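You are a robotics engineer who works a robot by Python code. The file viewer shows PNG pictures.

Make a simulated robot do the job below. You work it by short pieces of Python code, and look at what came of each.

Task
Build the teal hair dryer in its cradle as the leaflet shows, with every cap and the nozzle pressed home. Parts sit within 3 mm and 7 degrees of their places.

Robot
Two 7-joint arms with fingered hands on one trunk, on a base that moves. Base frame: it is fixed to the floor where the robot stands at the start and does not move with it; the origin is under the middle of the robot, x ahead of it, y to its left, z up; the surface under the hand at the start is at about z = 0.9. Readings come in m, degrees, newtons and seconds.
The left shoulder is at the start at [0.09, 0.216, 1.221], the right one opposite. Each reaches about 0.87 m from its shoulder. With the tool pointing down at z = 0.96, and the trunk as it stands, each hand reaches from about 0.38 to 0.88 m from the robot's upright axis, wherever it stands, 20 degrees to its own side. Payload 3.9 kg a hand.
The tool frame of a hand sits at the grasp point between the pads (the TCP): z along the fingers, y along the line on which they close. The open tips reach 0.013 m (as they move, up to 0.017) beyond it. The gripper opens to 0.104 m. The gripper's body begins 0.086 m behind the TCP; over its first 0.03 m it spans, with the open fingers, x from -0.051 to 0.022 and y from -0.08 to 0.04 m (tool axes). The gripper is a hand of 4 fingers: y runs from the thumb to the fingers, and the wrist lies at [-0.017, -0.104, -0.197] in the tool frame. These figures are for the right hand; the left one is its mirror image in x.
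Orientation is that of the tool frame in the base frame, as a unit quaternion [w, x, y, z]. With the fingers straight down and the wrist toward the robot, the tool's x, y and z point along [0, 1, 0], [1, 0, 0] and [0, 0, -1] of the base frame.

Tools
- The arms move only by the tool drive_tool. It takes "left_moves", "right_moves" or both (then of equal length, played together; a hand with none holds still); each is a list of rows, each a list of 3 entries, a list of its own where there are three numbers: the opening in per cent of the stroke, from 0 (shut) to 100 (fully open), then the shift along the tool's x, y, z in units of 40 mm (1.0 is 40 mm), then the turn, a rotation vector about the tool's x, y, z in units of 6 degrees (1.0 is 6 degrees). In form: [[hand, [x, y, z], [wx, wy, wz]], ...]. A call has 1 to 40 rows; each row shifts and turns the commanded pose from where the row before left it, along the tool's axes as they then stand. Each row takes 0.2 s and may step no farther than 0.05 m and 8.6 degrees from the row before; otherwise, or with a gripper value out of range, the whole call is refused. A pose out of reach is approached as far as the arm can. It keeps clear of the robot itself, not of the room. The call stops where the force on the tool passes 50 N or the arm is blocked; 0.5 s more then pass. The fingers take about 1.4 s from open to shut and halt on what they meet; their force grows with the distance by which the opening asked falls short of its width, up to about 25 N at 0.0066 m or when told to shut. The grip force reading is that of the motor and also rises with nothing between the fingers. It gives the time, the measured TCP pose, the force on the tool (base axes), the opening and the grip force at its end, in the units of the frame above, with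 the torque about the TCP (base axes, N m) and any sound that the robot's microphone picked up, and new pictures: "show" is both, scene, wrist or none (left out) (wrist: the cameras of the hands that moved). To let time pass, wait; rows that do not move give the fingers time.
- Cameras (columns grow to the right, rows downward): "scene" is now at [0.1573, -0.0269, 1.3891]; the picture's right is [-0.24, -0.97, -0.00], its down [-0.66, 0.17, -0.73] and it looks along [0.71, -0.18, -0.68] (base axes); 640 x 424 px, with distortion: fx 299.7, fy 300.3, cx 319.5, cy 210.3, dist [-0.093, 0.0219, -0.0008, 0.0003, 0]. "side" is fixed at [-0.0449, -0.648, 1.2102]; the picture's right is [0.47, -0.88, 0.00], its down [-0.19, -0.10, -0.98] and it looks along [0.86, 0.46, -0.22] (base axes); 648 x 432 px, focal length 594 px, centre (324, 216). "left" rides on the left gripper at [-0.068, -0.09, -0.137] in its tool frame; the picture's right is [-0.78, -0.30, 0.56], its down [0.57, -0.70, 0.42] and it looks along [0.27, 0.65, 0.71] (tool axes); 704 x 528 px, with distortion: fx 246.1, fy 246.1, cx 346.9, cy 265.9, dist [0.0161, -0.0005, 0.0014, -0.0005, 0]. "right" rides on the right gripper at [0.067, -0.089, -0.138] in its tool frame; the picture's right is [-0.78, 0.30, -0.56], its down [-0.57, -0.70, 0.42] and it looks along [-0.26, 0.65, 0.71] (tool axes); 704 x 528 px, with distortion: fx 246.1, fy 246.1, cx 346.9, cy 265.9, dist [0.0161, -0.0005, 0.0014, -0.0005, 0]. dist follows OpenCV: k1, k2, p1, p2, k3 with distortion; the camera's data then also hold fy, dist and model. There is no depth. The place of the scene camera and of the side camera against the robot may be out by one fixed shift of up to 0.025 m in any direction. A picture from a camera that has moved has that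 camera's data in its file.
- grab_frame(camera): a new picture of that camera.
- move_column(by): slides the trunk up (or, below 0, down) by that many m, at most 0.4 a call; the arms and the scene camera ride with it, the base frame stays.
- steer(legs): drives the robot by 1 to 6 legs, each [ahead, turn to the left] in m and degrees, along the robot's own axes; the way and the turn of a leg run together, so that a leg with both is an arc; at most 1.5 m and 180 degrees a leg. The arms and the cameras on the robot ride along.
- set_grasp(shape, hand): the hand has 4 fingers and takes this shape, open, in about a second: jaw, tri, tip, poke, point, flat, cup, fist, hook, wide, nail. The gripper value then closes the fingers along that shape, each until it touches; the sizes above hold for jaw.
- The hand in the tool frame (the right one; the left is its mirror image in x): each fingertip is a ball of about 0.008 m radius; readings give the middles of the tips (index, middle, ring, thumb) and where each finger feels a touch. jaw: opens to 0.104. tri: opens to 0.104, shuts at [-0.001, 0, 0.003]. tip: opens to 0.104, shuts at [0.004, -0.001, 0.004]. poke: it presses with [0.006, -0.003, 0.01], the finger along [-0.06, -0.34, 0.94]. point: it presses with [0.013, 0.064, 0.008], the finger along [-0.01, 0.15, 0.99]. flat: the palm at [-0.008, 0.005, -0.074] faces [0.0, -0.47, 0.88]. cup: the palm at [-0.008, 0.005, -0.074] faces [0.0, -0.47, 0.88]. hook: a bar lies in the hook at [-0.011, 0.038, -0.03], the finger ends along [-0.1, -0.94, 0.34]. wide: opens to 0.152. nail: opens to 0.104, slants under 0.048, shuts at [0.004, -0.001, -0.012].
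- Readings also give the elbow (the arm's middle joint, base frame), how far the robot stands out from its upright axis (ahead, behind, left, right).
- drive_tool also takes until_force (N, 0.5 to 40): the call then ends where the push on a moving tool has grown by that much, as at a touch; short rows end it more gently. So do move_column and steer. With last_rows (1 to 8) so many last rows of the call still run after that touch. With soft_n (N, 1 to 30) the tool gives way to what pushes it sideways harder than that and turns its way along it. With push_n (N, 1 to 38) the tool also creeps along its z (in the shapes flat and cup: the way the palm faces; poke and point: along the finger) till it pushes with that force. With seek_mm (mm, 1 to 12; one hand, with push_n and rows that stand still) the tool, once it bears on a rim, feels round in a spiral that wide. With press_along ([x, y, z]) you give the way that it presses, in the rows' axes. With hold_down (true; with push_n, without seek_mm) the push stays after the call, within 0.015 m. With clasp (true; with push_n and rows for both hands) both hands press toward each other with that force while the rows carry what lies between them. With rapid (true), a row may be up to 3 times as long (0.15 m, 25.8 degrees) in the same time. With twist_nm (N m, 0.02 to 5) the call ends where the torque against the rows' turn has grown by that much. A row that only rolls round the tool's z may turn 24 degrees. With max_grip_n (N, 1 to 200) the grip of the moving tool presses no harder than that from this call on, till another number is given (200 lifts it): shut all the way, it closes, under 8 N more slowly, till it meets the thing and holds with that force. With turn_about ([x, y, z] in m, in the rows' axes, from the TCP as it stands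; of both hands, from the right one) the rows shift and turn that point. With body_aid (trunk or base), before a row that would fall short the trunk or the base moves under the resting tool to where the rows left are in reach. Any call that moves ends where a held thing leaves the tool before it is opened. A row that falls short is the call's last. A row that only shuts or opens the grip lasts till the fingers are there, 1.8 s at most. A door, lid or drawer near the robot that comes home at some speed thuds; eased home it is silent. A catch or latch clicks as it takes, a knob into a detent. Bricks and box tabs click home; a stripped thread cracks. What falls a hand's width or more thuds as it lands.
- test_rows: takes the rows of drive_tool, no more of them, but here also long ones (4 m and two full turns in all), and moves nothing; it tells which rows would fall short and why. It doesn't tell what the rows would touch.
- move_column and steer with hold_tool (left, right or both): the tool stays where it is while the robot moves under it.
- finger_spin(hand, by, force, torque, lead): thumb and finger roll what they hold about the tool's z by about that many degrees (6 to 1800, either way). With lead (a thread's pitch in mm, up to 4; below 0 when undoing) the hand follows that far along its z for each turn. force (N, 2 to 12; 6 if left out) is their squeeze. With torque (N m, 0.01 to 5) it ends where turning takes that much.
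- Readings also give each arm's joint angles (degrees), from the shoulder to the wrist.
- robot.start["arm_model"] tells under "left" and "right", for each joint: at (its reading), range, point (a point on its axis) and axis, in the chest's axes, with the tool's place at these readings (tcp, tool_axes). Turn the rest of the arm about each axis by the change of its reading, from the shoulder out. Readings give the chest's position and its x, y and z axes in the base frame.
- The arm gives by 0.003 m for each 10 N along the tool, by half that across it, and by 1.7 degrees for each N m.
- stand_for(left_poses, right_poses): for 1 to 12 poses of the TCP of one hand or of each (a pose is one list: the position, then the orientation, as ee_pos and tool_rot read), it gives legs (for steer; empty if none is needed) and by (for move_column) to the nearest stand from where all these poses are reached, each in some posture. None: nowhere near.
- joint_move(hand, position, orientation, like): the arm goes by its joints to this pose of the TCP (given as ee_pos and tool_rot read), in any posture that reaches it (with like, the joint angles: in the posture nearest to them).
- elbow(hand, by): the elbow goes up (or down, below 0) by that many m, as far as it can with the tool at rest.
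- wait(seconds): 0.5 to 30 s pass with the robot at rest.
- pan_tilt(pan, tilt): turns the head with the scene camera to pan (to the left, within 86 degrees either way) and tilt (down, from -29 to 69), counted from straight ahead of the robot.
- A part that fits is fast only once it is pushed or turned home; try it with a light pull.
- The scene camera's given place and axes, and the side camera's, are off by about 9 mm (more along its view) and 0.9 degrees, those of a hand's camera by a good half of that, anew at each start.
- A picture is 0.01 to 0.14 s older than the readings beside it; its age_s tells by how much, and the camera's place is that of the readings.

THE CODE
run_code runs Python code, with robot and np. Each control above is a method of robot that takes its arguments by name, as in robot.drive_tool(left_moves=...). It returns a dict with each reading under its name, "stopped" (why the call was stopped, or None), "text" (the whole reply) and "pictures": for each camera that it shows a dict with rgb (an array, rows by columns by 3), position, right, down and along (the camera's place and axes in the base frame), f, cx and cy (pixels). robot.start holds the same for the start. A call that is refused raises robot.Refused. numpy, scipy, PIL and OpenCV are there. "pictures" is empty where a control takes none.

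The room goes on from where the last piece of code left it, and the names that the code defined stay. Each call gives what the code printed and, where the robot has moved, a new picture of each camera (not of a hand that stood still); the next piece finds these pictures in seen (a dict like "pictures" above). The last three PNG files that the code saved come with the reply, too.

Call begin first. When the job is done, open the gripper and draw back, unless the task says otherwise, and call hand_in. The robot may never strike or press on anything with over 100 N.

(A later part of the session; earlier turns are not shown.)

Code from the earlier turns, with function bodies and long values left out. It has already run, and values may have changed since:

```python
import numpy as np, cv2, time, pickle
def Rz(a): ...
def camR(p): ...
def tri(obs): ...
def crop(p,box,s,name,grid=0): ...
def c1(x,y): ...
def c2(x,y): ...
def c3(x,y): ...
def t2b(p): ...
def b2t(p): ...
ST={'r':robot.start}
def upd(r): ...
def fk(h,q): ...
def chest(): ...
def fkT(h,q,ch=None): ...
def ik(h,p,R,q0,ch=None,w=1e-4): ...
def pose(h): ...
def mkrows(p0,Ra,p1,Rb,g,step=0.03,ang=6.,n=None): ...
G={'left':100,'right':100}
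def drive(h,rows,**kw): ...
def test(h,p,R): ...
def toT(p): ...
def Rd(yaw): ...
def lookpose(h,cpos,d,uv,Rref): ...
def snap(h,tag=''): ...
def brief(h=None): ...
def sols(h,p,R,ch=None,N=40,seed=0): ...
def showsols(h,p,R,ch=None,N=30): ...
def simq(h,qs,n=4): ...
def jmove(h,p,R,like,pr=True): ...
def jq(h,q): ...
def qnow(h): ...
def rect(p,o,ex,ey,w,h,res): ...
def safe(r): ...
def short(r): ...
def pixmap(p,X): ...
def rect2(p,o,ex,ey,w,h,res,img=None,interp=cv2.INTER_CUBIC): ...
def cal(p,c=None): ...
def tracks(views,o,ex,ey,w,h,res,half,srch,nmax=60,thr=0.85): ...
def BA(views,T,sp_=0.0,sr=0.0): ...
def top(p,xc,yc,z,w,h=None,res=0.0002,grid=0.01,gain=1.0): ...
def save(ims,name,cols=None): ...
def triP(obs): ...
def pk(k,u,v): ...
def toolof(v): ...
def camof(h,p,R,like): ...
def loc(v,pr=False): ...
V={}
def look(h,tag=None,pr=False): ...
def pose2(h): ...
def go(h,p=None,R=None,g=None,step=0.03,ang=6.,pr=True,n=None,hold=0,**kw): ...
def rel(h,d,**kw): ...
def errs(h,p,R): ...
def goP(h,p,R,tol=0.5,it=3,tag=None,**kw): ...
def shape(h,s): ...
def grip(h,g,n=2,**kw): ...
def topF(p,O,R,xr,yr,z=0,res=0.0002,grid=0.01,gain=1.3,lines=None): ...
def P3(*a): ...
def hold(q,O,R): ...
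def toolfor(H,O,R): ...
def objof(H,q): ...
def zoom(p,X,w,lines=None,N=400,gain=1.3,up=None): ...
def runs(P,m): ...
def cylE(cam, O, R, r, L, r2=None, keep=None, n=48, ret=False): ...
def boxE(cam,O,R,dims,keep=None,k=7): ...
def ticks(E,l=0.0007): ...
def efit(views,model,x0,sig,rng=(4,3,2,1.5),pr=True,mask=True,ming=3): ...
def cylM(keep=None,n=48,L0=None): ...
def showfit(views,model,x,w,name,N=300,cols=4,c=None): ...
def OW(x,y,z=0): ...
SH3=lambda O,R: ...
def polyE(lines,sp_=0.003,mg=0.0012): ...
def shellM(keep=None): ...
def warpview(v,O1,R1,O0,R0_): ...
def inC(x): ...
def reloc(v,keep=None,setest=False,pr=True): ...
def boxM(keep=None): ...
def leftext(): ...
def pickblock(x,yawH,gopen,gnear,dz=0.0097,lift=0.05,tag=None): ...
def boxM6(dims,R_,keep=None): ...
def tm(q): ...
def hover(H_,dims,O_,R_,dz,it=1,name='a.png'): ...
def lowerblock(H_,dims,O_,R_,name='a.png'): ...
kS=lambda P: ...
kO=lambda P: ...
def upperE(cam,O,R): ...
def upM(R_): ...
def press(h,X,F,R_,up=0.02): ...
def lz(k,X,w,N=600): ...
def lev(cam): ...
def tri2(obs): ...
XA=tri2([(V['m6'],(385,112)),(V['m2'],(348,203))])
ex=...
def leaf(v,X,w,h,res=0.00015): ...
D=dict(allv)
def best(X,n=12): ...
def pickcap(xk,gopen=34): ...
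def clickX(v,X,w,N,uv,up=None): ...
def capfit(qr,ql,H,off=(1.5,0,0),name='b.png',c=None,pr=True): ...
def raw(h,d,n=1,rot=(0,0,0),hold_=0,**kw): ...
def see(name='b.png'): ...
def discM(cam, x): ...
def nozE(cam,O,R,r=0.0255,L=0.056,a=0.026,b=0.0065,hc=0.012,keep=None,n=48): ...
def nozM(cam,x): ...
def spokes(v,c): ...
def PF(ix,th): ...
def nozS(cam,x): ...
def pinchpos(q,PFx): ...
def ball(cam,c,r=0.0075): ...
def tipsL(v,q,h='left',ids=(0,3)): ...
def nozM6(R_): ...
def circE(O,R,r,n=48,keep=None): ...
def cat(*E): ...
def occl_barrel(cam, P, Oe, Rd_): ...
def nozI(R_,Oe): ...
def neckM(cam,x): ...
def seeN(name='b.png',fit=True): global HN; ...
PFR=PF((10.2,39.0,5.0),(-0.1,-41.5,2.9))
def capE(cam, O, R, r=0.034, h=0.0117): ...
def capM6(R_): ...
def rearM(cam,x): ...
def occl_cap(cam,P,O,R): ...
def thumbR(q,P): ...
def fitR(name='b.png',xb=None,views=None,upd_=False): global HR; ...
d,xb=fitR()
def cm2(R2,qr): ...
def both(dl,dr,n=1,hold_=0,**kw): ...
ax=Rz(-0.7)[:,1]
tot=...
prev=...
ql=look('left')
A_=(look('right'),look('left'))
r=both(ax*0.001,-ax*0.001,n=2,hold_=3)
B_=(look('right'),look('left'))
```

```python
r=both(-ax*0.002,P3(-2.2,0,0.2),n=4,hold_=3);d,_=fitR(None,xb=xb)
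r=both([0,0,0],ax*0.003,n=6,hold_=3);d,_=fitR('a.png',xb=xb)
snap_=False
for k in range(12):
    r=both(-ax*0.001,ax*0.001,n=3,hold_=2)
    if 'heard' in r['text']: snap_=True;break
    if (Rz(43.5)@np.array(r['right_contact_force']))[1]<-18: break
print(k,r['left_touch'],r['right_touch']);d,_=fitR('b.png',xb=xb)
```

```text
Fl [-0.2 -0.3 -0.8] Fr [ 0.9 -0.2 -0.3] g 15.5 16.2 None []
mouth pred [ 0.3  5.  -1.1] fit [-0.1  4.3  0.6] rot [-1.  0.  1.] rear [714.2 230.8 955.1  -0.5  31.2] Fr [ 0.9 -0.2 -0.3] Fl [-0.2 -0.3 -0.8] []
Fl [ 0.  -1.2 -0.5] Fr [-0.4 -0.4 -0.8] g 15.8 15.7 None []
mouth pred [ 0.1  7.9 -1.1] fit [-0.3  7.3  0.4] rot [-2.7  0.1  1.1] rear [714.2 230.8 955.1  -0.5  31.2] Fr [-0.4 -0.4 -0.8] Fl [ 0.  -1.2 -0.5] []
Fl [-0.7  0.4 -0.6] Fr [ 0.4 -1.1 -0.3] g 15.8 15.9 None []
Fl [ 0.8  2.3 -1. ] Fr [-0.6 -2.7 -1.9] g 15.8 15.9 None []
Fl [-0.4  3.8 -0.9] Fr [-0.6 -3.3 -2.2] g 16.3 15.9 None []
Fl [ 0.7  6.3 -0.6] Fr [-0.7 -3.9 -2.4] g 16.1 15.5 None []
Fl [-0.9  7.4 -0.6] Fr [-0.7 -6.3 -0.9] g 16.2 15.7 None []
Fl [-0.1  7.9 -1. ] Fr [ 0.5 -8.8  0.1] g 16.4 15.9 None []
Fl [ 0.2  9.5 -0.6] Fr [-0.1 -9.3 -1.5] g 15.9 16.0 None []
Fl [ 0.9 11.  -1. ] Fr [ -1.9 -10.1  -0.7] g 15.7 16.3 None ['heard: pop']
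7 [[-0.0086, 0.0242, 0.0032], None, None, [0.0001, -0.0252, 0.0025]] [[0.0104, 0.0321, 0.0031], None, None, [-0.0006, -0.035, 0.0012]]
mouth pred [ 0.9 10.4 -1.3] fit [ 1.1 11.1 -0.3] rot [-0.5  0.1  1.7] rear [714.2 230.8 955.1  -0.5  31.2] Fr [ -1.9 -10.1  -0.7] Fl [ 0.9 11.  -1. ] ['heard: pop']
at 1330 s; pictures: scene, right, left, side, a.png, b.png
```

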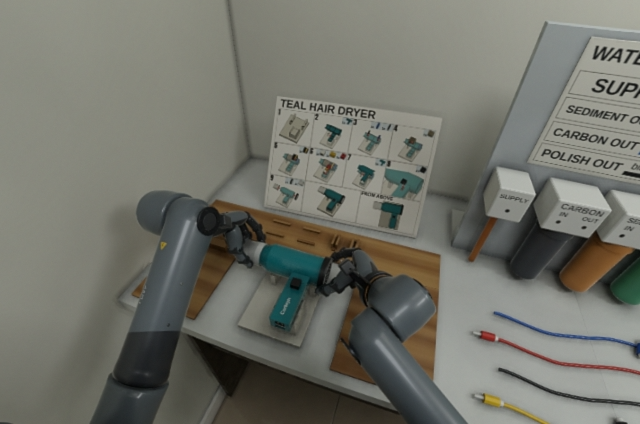

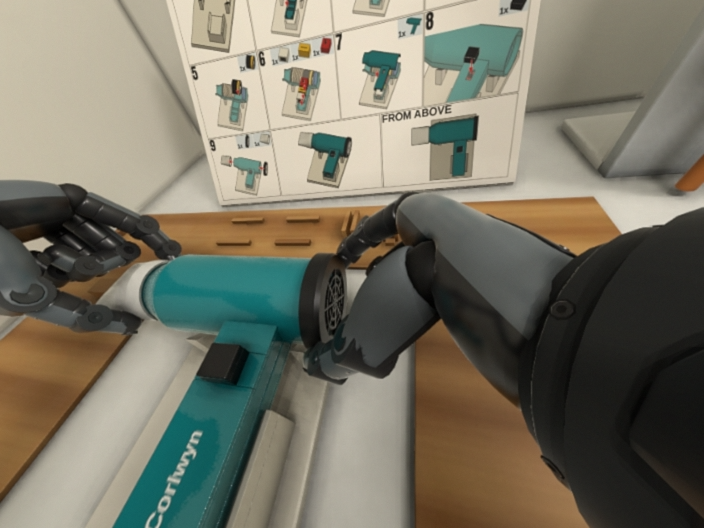

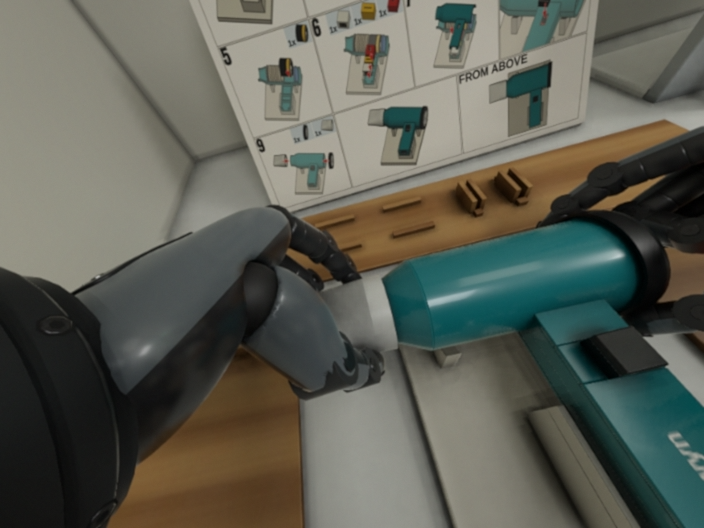

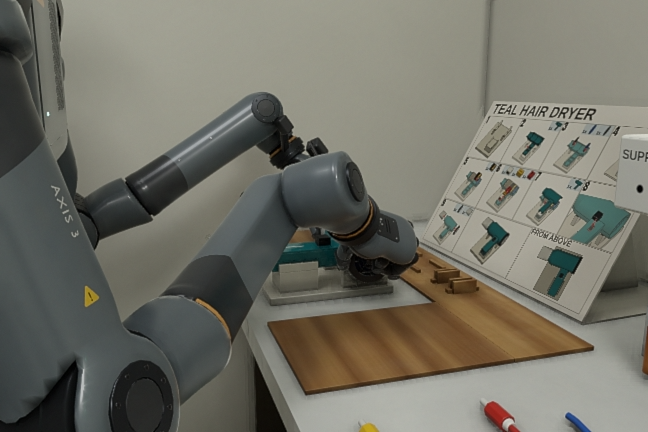

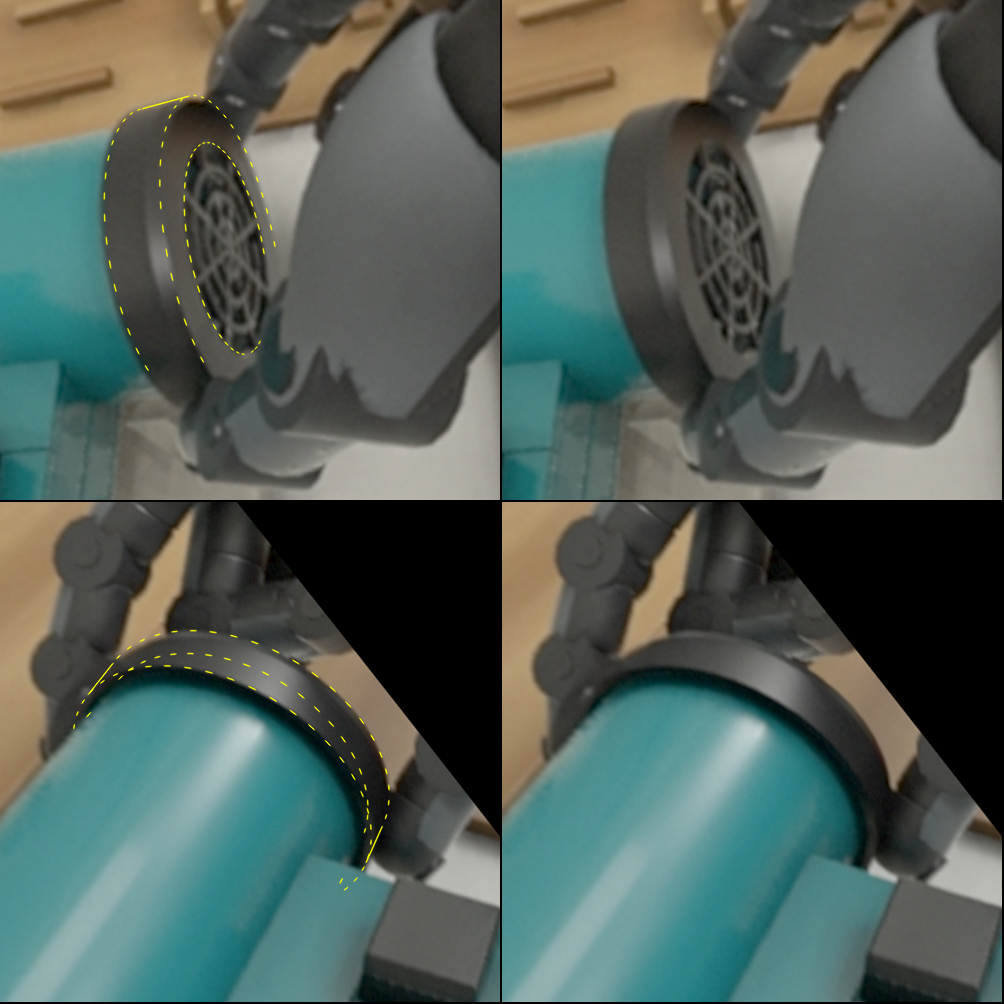

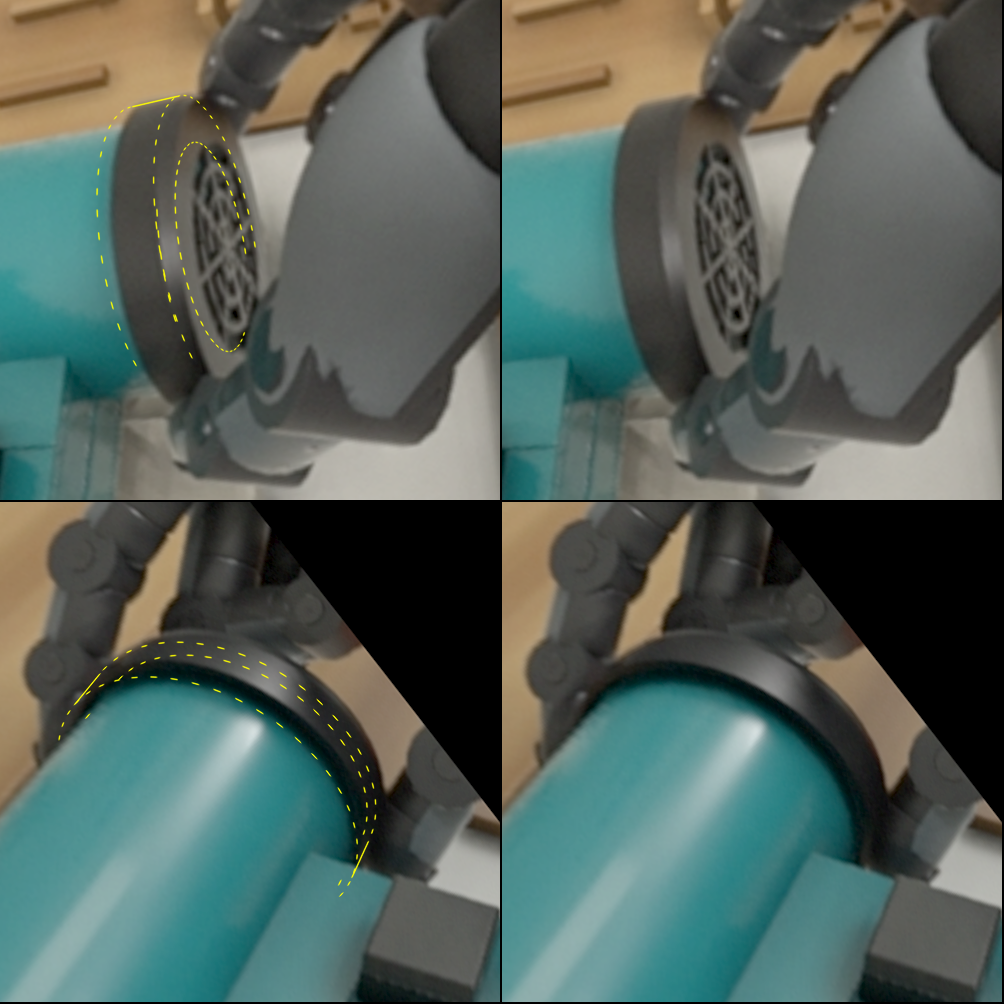

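```python
print([l for l in ST['r']['text'].split('\n') if 'heard' in l])
C_=(look('right'),look('left'))
FY=lambda r:((Rz(43.5)@np.array(r['left_contact_force']))[1],(Rz(43.5)@np.array(r['right_contact_force']))[1])
for k in range(9):
    r=both(ax*0.001,-ax*0.001,n=2,hold_=3);fl,fr=FY(r)
    if (fl-fr)/2<0.8: break
A_=(look('right'),look('left'))
save([zoom(v[0],P3(700,255,955),0.14,None,600,gain=1.6) for v in (C_,A_)]+[zoom(v[1],P3(716,360,955),0.12,None,600) for v in (C_,A_)],'b.png',2)
```

```text
['heard: pop']
Fl [ 1.5  9.9 -1.2] Fr [-0.1 -8.1 -0.8] g 16.2 15.6 None []
Fl [-0.7  8.2 -0.8] Fr [ 0.4 -7.6 -0.9] g 15.9 15.9 None []
Fl [ 0.6  6.2 -1.4] Fr [-0.  -5.9 -1.3] g 15.8 16.2 None []
Fl [ 0.   3.3 -0.3] Fr [-0.3 -4.7 -1.9] g 15.8 16.2 None []
Fl [-0.1  3.  -1.3] Fr [-0.  -2.9 -2.3] g 16.2 16.1 None []
Fl [-0.5  0.8 -1.2] Fr [ 0.6 -0.5 -2. ] g 16.0 16.3 None []
at 1336 s; pictures: scene, side, b.png
```

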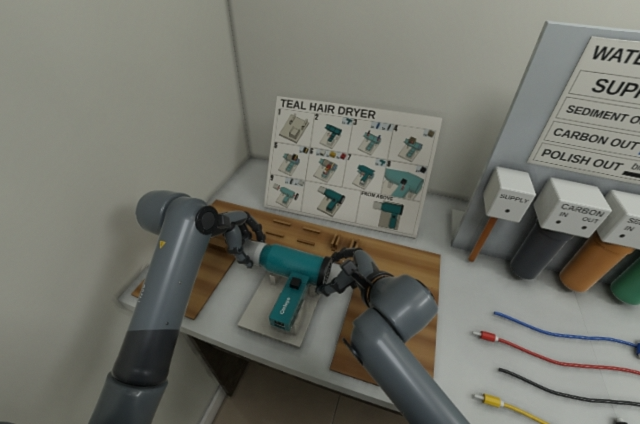

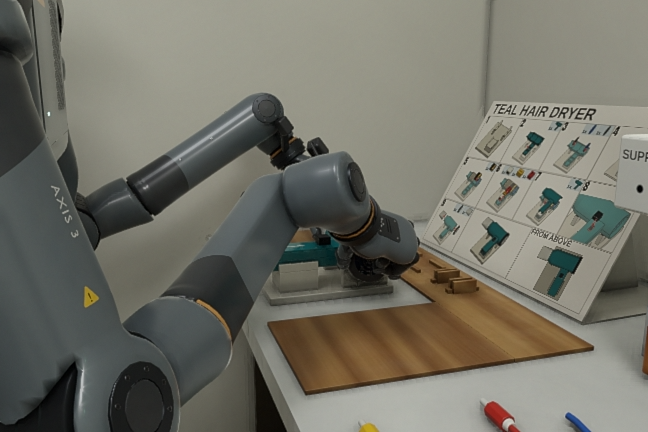

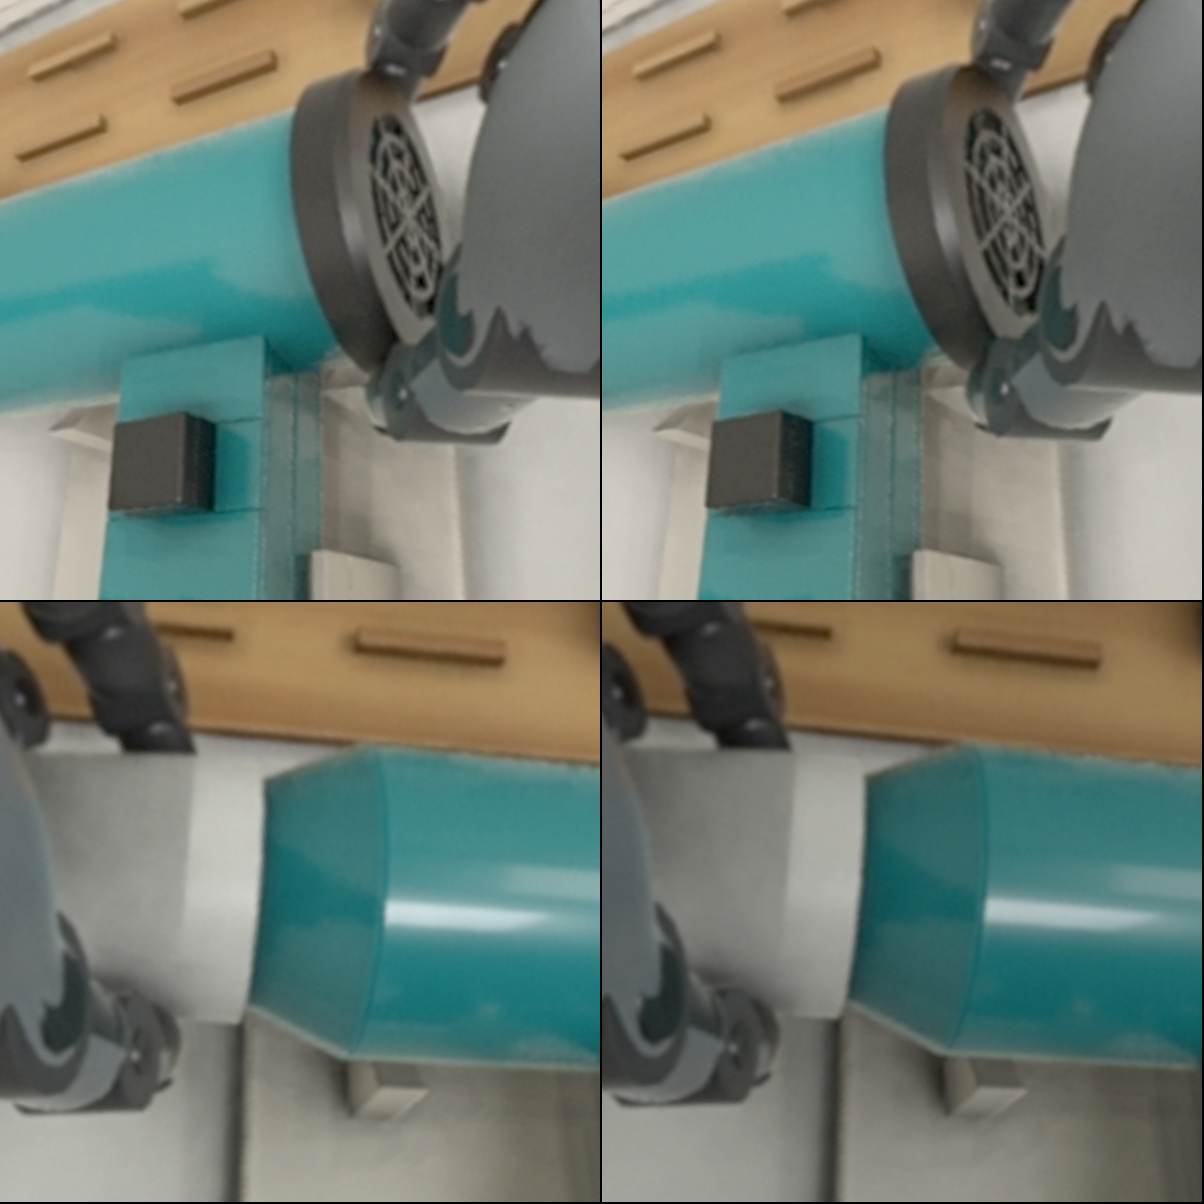

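```python
r=both([0,0,0],P3(0,0,-1.0),n=2,hold_=4)
A_=(look('right'),look('left'))
for k in range(3):
    r=both(ax*0.001,-ax*0.001,n=2,hold_=4);fl,fr=FY(r)
    if (fl-fr)/2<-3: break
B_=(look('right'),look('left'))
save([zoom(v[0],P3(700,255,955),0.14,None,600,gain=1.6) for v in (A_,B_)]+[zoom(v[1],P3(716,360,955),0.12,None,600) for v in (A_,B_)],'b.png',2)
```

```text
Fl [-0.3  0.3 -0.9] Fr [ 0.2 -1.6 -1.3] g 16.0 16.2 None []
Fl [-1.8 -1.  -0.8] Fr [ 0.2  1.3 -1.1] g 16.2 16.1 None []
Fl [-0.6 -2.  -0.9] Fr [ 1.1  0.9 -1.1] g 15.6 15.8 None []
Fl [-1.6 -3.  -0.8] Fr [ 0.9  0.3 -0.6] g 16.1 15.9 None []
at 1342 s; pictures: scene, side, b.png
```

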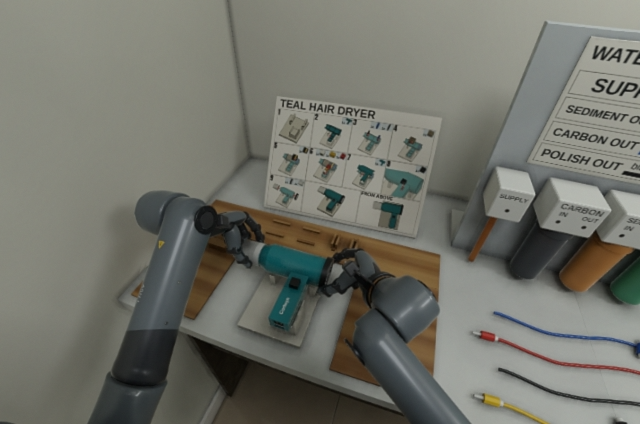

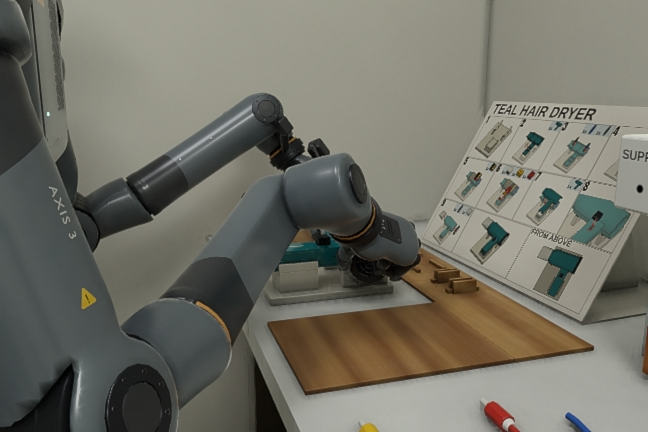

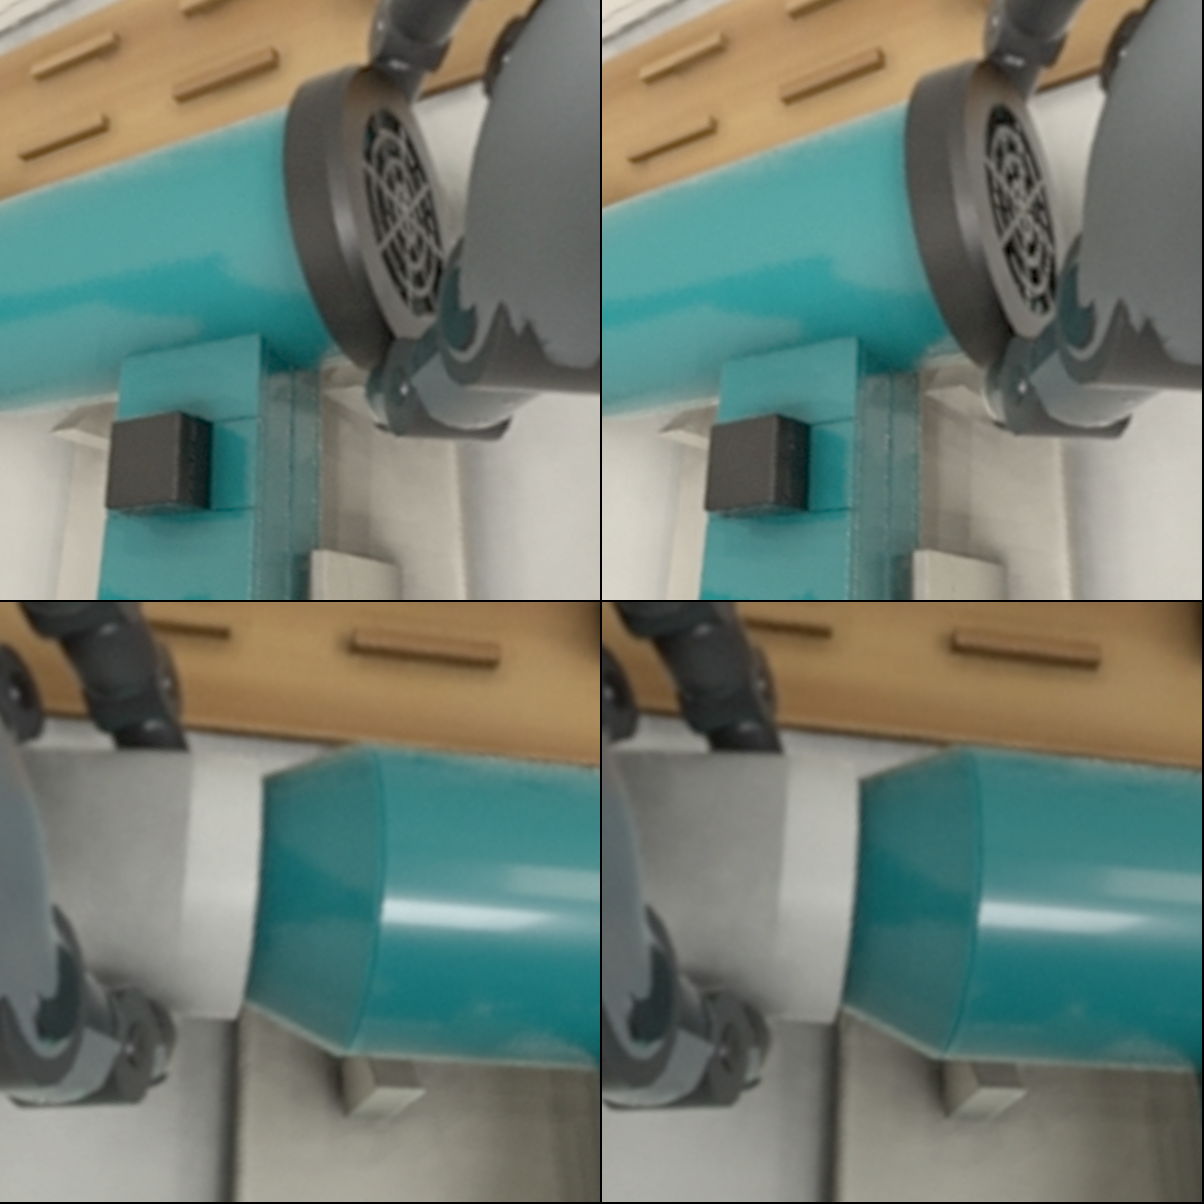

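```python
OD=P3(714.4,275.6,955.2);RD=Rz(-0.7)
ims=[topF(v[0],OD,RD,(-0.07,-0.015),(-0.06,0.025),0.014,res=0.00012,grid=0.005,gain=1.7) for v in (C_,A_)]
save(ims,'a.png',2)
def sideR(v): return rect2(v,OD+RD@P3(-120,-19,22),RD[:,0],np.array([0,0,-1.]),0.1,0.045,0.00012)
save([sideR(v) for v in (V['r6'],C_[0],B_[0])],'b.png',1)
save([leaf(D[k],XA+ex*0.012,0.04,0.04,0.00005) for k in ['VR6','f1']],'c.png',2)
```

```text
at 1342 s; pictures: a.png, b.png, c.png
```

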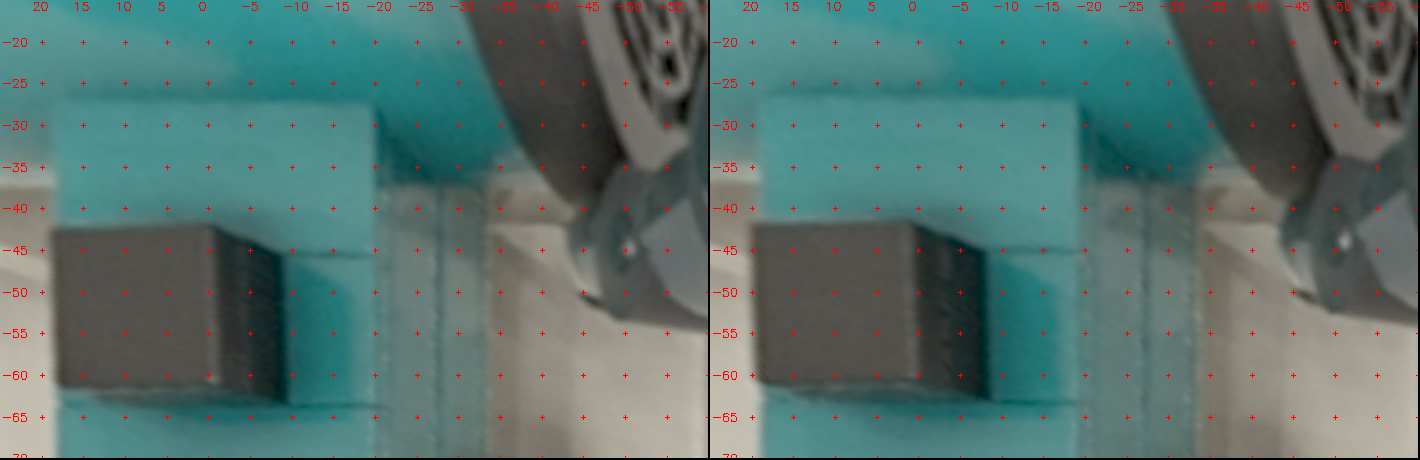

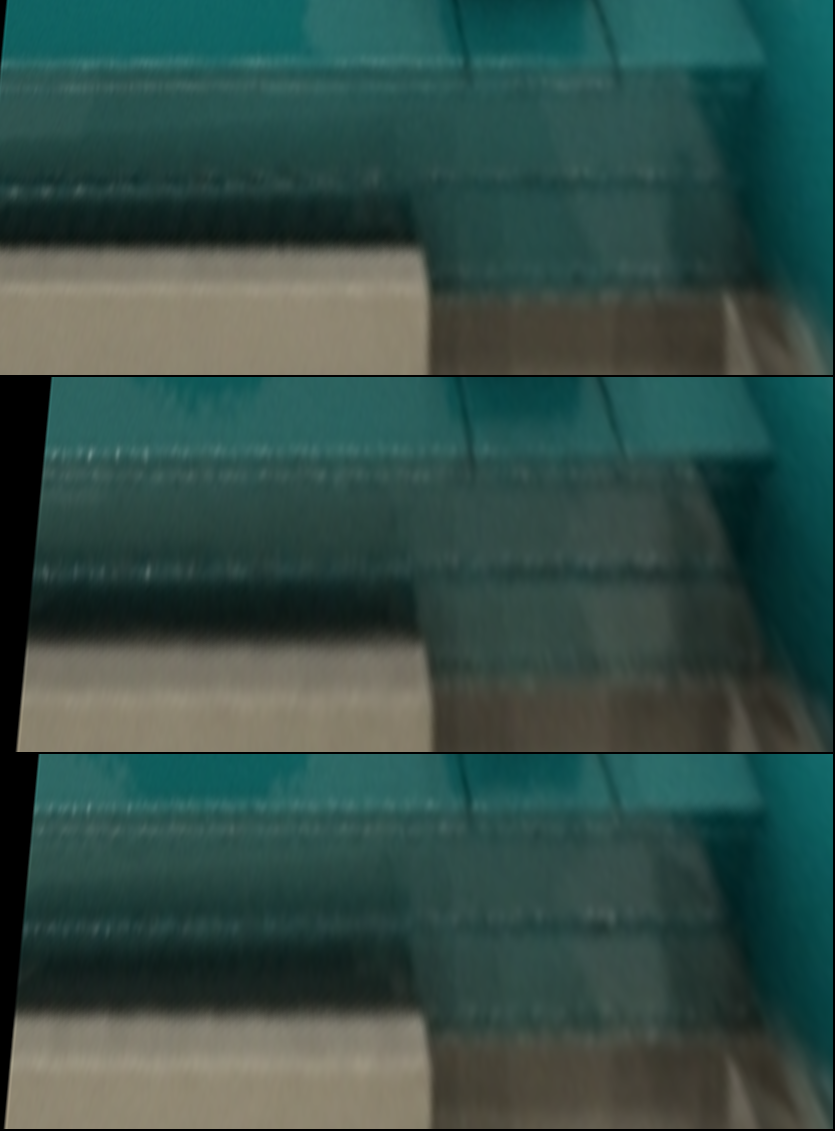

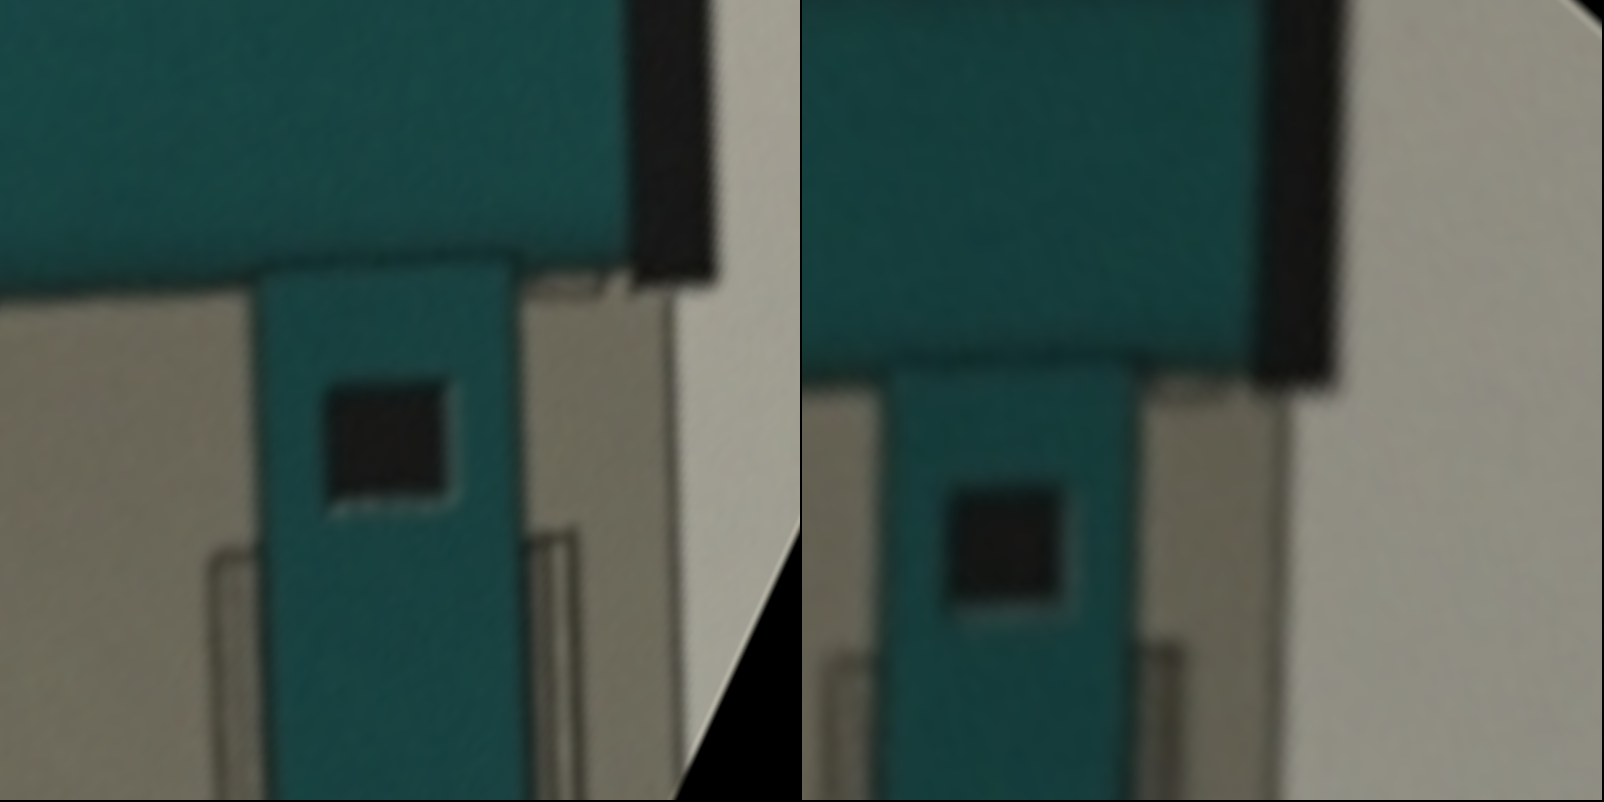

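```python
def FF(r): return Rz(43.5)@np.array(r['left_contact_force']),Rz(43.5)@np.array(r['right_contact_force'])
r=both(-ax*0.0025,ax*0.002,n=5,hold_=4);d,_=fitR(None,xb=xb)
zz=0
for k in range(9):
    r=both([0,0,0],P3(0,0,-0.7),n=1,hold_=6);zz-=0.7
    qr=look('right');print('   ',round(zz,1),np.round(pinchpos(qr,PFR),1))
    if FF(r)[1][2]>1.3: break
d,_=fitR('b.png',xb=xb)
```

```text
Fl [-0.4 -0.1 -0.8] Fr [ 0.1  0.5 -1.2] g 16.1 16.1 None []
mouth pred [ 1.2  7.1 -1.3] fit [ 1.7  6.7 -0.1] rot [-1.2  0.1  0.3] rear [714.2 230.8 955.1  -0.5  31.2] Fr [ 0.1  0.5 -1.2] Fl [-0.4 -0.1 -0.8] []
Fl [-0.9 -1.  -0.9] Fr [-0.  -0.1 -0.6] g 15.8 16.1 None []
    -0.7 [714.2 230.2 951.9]
Fl [-0.5 -1.   0. ] Fr [-0.8 -0.2  0. ] g 16.1 16.0 None []
    -1.4 [714.5 230.3 950.4]
Fl [ 0.5 -0.5 -0.9] Fr [0.2 0.2 0.3] g 16.3 15.6 None []
    -2.1 [714.5 230.2 950.3]
Fl [ 0.3 -0.1 -1.4] Fr [-0.4 -0.9  0.6] g 16.5 15.9 None []
    -2.8 [714.4 230.3 949.6]
Fl [-0.2 -0.8 -1. ] Fr [-0.2 -0.7 -0.3] g 15.0 16.0 None []
    -3.5 [714.5 230.3 949.6]
Fl [ 0.4  0.3 -0.6] Fr [0.2 0.3 2.1] g 15.5 15.9 None []
    -4.2 [714.5 230.2 948.8]
mouth pred [ 1.6  7.  -4.4] fit [ 2.6  6.7 -3. ] rot [ 1.4  0.  -0.1] rear [714.2 230.8 955.1  -0.5  31.2] Fr [0.2 0.3 2.1] Fl [ 0.4  0.3 -0.6] []
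at 1352 s; pictures: scene, side, b.png
```

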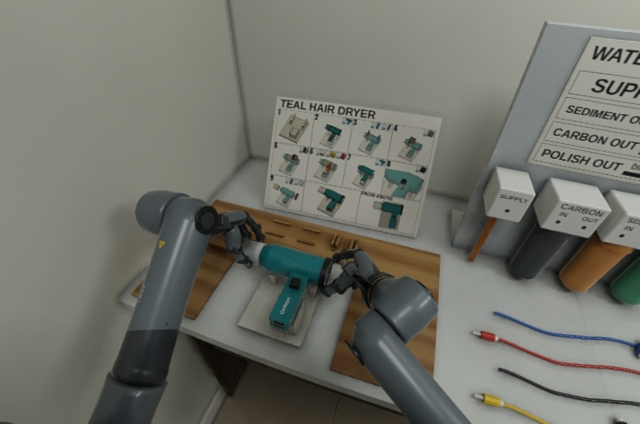

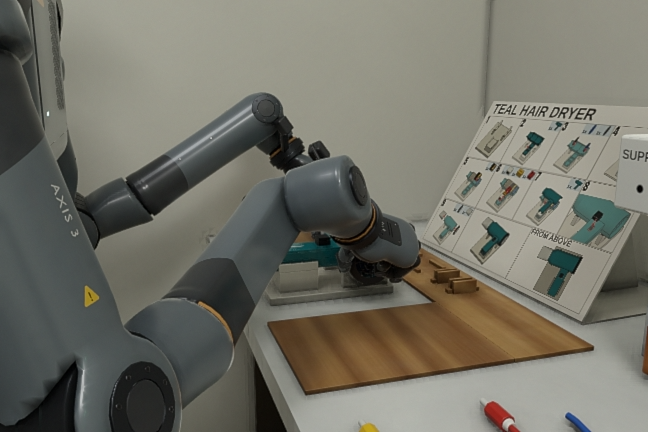

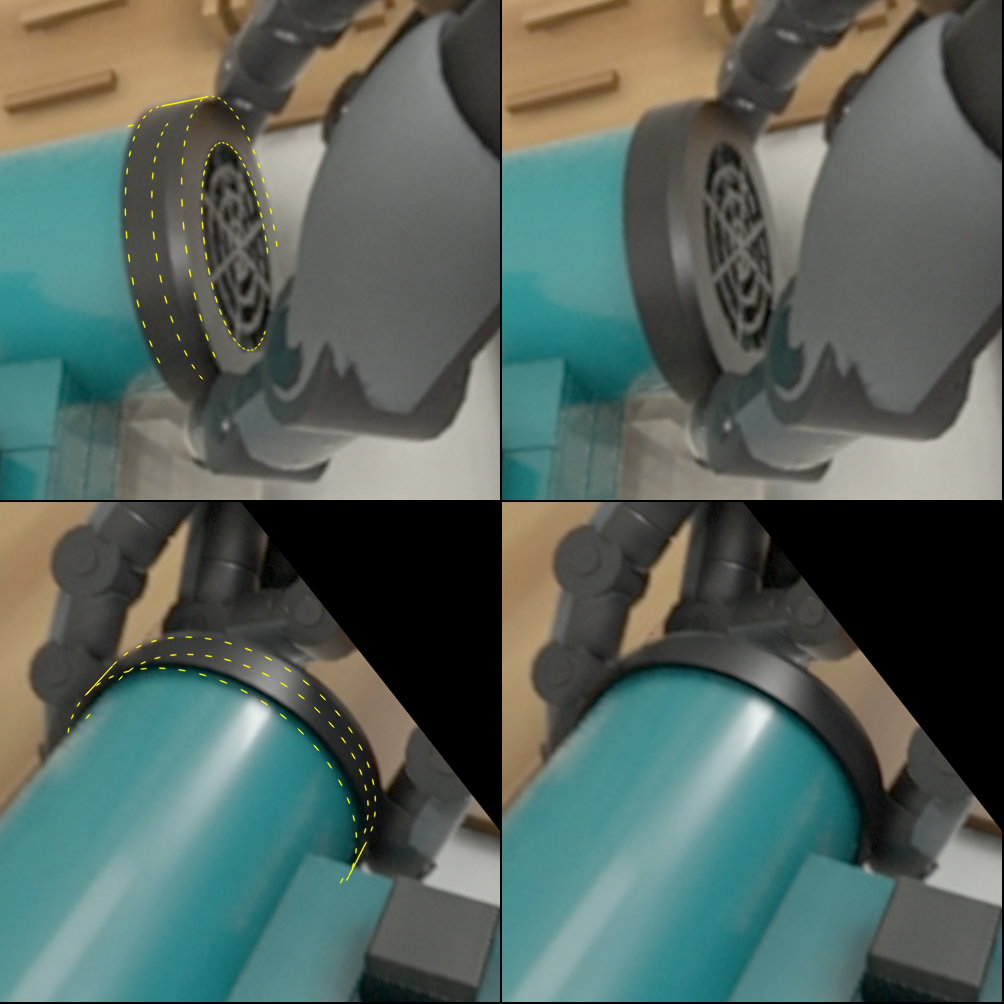

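```python
r=both([0,0,0],P3(-0.2,0,1.9),n=3,hold_=4);d,_=fitR(None,xb=xb)
for k in range(8):
    r=both(-ax*(0.0007 if k>1 else 0),ax*0.001,n=3,hold_=3)
    if 'heard' in r['text']: break
    if FF(r)[1][1]<-6.5: break
print(k);d,_=fitR('b.png',xb=xb)
```

```text
Fl [-0.5 -0.3 -0.8] Fr [ 0.2 -1.2  0.1] g 16.3 15.3 None []
mouth pred [ 1.5  7.7 -2.9] fit [ 2.4  7.1 -3.1] rot [-0.5  0.   0.8] rear [714.2 230.8 955.1  -0.5  31.2] Fr [ 0.2 -1.2  0.1] Fl [-0.5 -0.3 -0.8] []
Fl [-0.1  0.1 -1. ] Fr [-0.4  0.3  0.7] g 16.0 15.4 None []
Fl [-0.5 -1.  -1.4] Fr [-0.2 -0.6 -0.7] g 16.2 15.4 None []
Fl [-1.1  2.4 -0.2] Fr [-0.8 -0.9  0.3] g 15.6 15.8 None []
Fl [0.5 1.4 0.2] Fr [-1.  -2.9 -0.1] g 15.9 16.6 None []
Fl [ 0.7  4.9 -1.2] Fr [-0.2 -4.2  0.5] g 15.6 15.9 None []
Fl [-0.3  5.7 -1.1] Fr [-1.5 -5.8  1.1] g 15.9 15.7 None []
Fl [-0.7  6.9 -1.7] Fr [-0.7 -6.1 -0.5] g 16.0 16.4 None []
Fl [-0.3  6.4 -0.9] Fr [-1.2 -8.  -0.1] g 16.1 15.4 None []
7
mouth pred [ 2.4 10.9 -3.1] fit [ 2.6  9.4 -2.2] rot [-0.2  0.  -0.5] rear [714.2 230.8 955.1  -0.5  31.2] Fr [-1.2 -8.  -0.1] Fl [-0.3  6.4 -0.9] []
at 1365 s; pictures: scene, right, side, b.png
```

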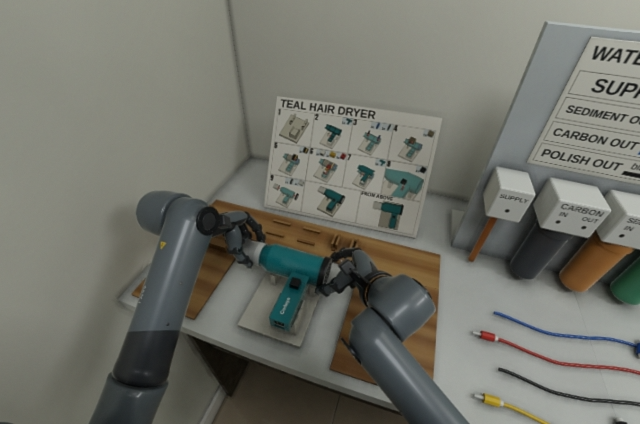

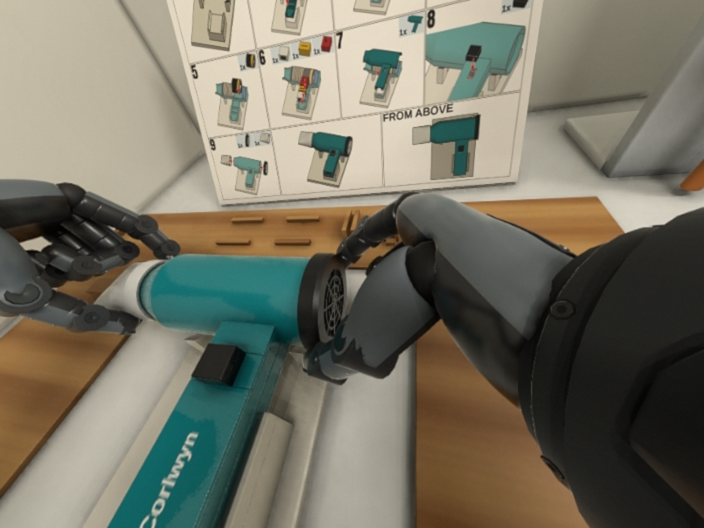

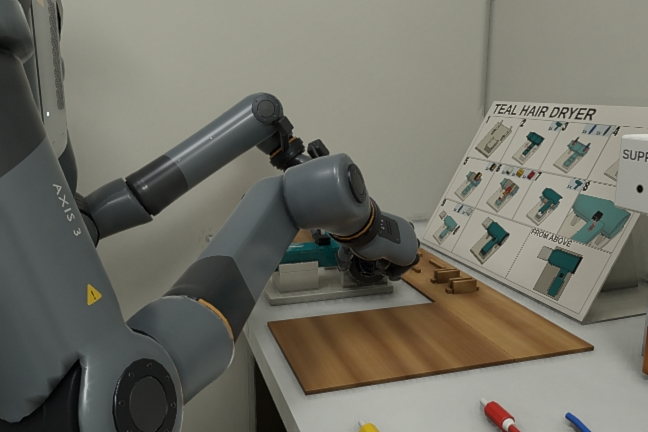

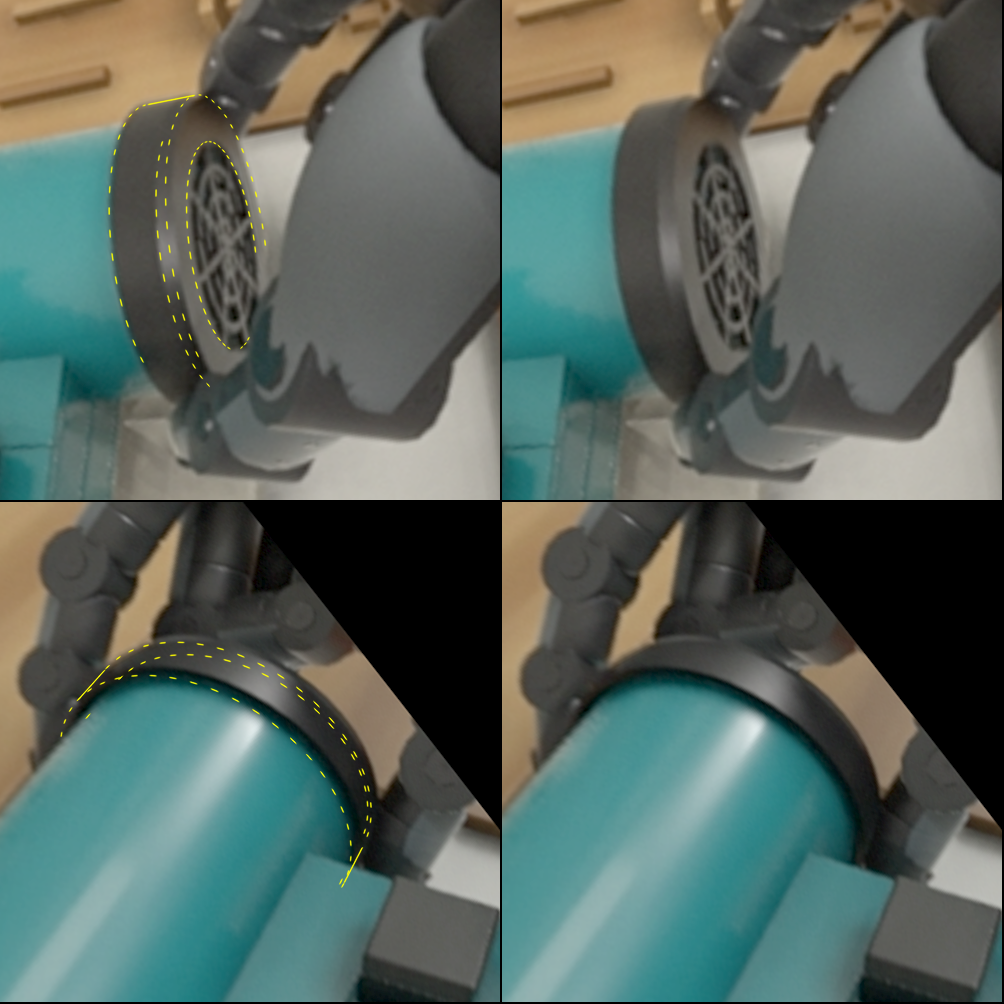

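```python
for k in range(9):
    r=both(ax*0.0007,-ax*0.0009,n=2,hold_=3);fl,fr=FY(r)
    if (fl-fr)/2<0.7: break
qN=look('left','s_nozgrip')
def heard(r=None):
    r=r or ST['r'];return [l for l in r['text'].split('\n') if 'heard' in l]
G['left']=62;r=drive('left',[[g_,[0,0,0],[0,0,0]] for g_ in (44,47,50,54,58,62,62)]);print(heard())
qa=look('left')
raw('left',P3(0,12,50),n=8);print(heard())
qb=look('left')
save([zoom(v,P3(716,385,955),0.13,None,450) for v in (qN,qa,qb)],'b.png')
```

```text
Fl [-0.7  6.4 -1.7] Fr [-2.2 -7.4 -0.2] g 15.7 15.9 None []
Fl [-0.6  5.8 -1.8] Fr [-0.9 -7.1  0.8] g 16.1 16.0 None []
Fl [-1.1  5.1 -0.6] Fr [-0.3 -5.  -0.7] g 15.8 16.0 None []
Fl [-0.8  3.4 -0.7] Fr [ 0.1 -3.5 -1.2] g 16.3 16.4 None []
Fl [-0.9  1.4 -1.8] Fr [-0.3 -1.8 -0.7] g 16.2 16.3 None []
Fl [-1.3  0.1 -1.3] Fr [-0.3 -0.4  0. ] g 16.4 16.3 None []
[]
[]
at 1376 s; pictures: scene, left, side, b.png
```

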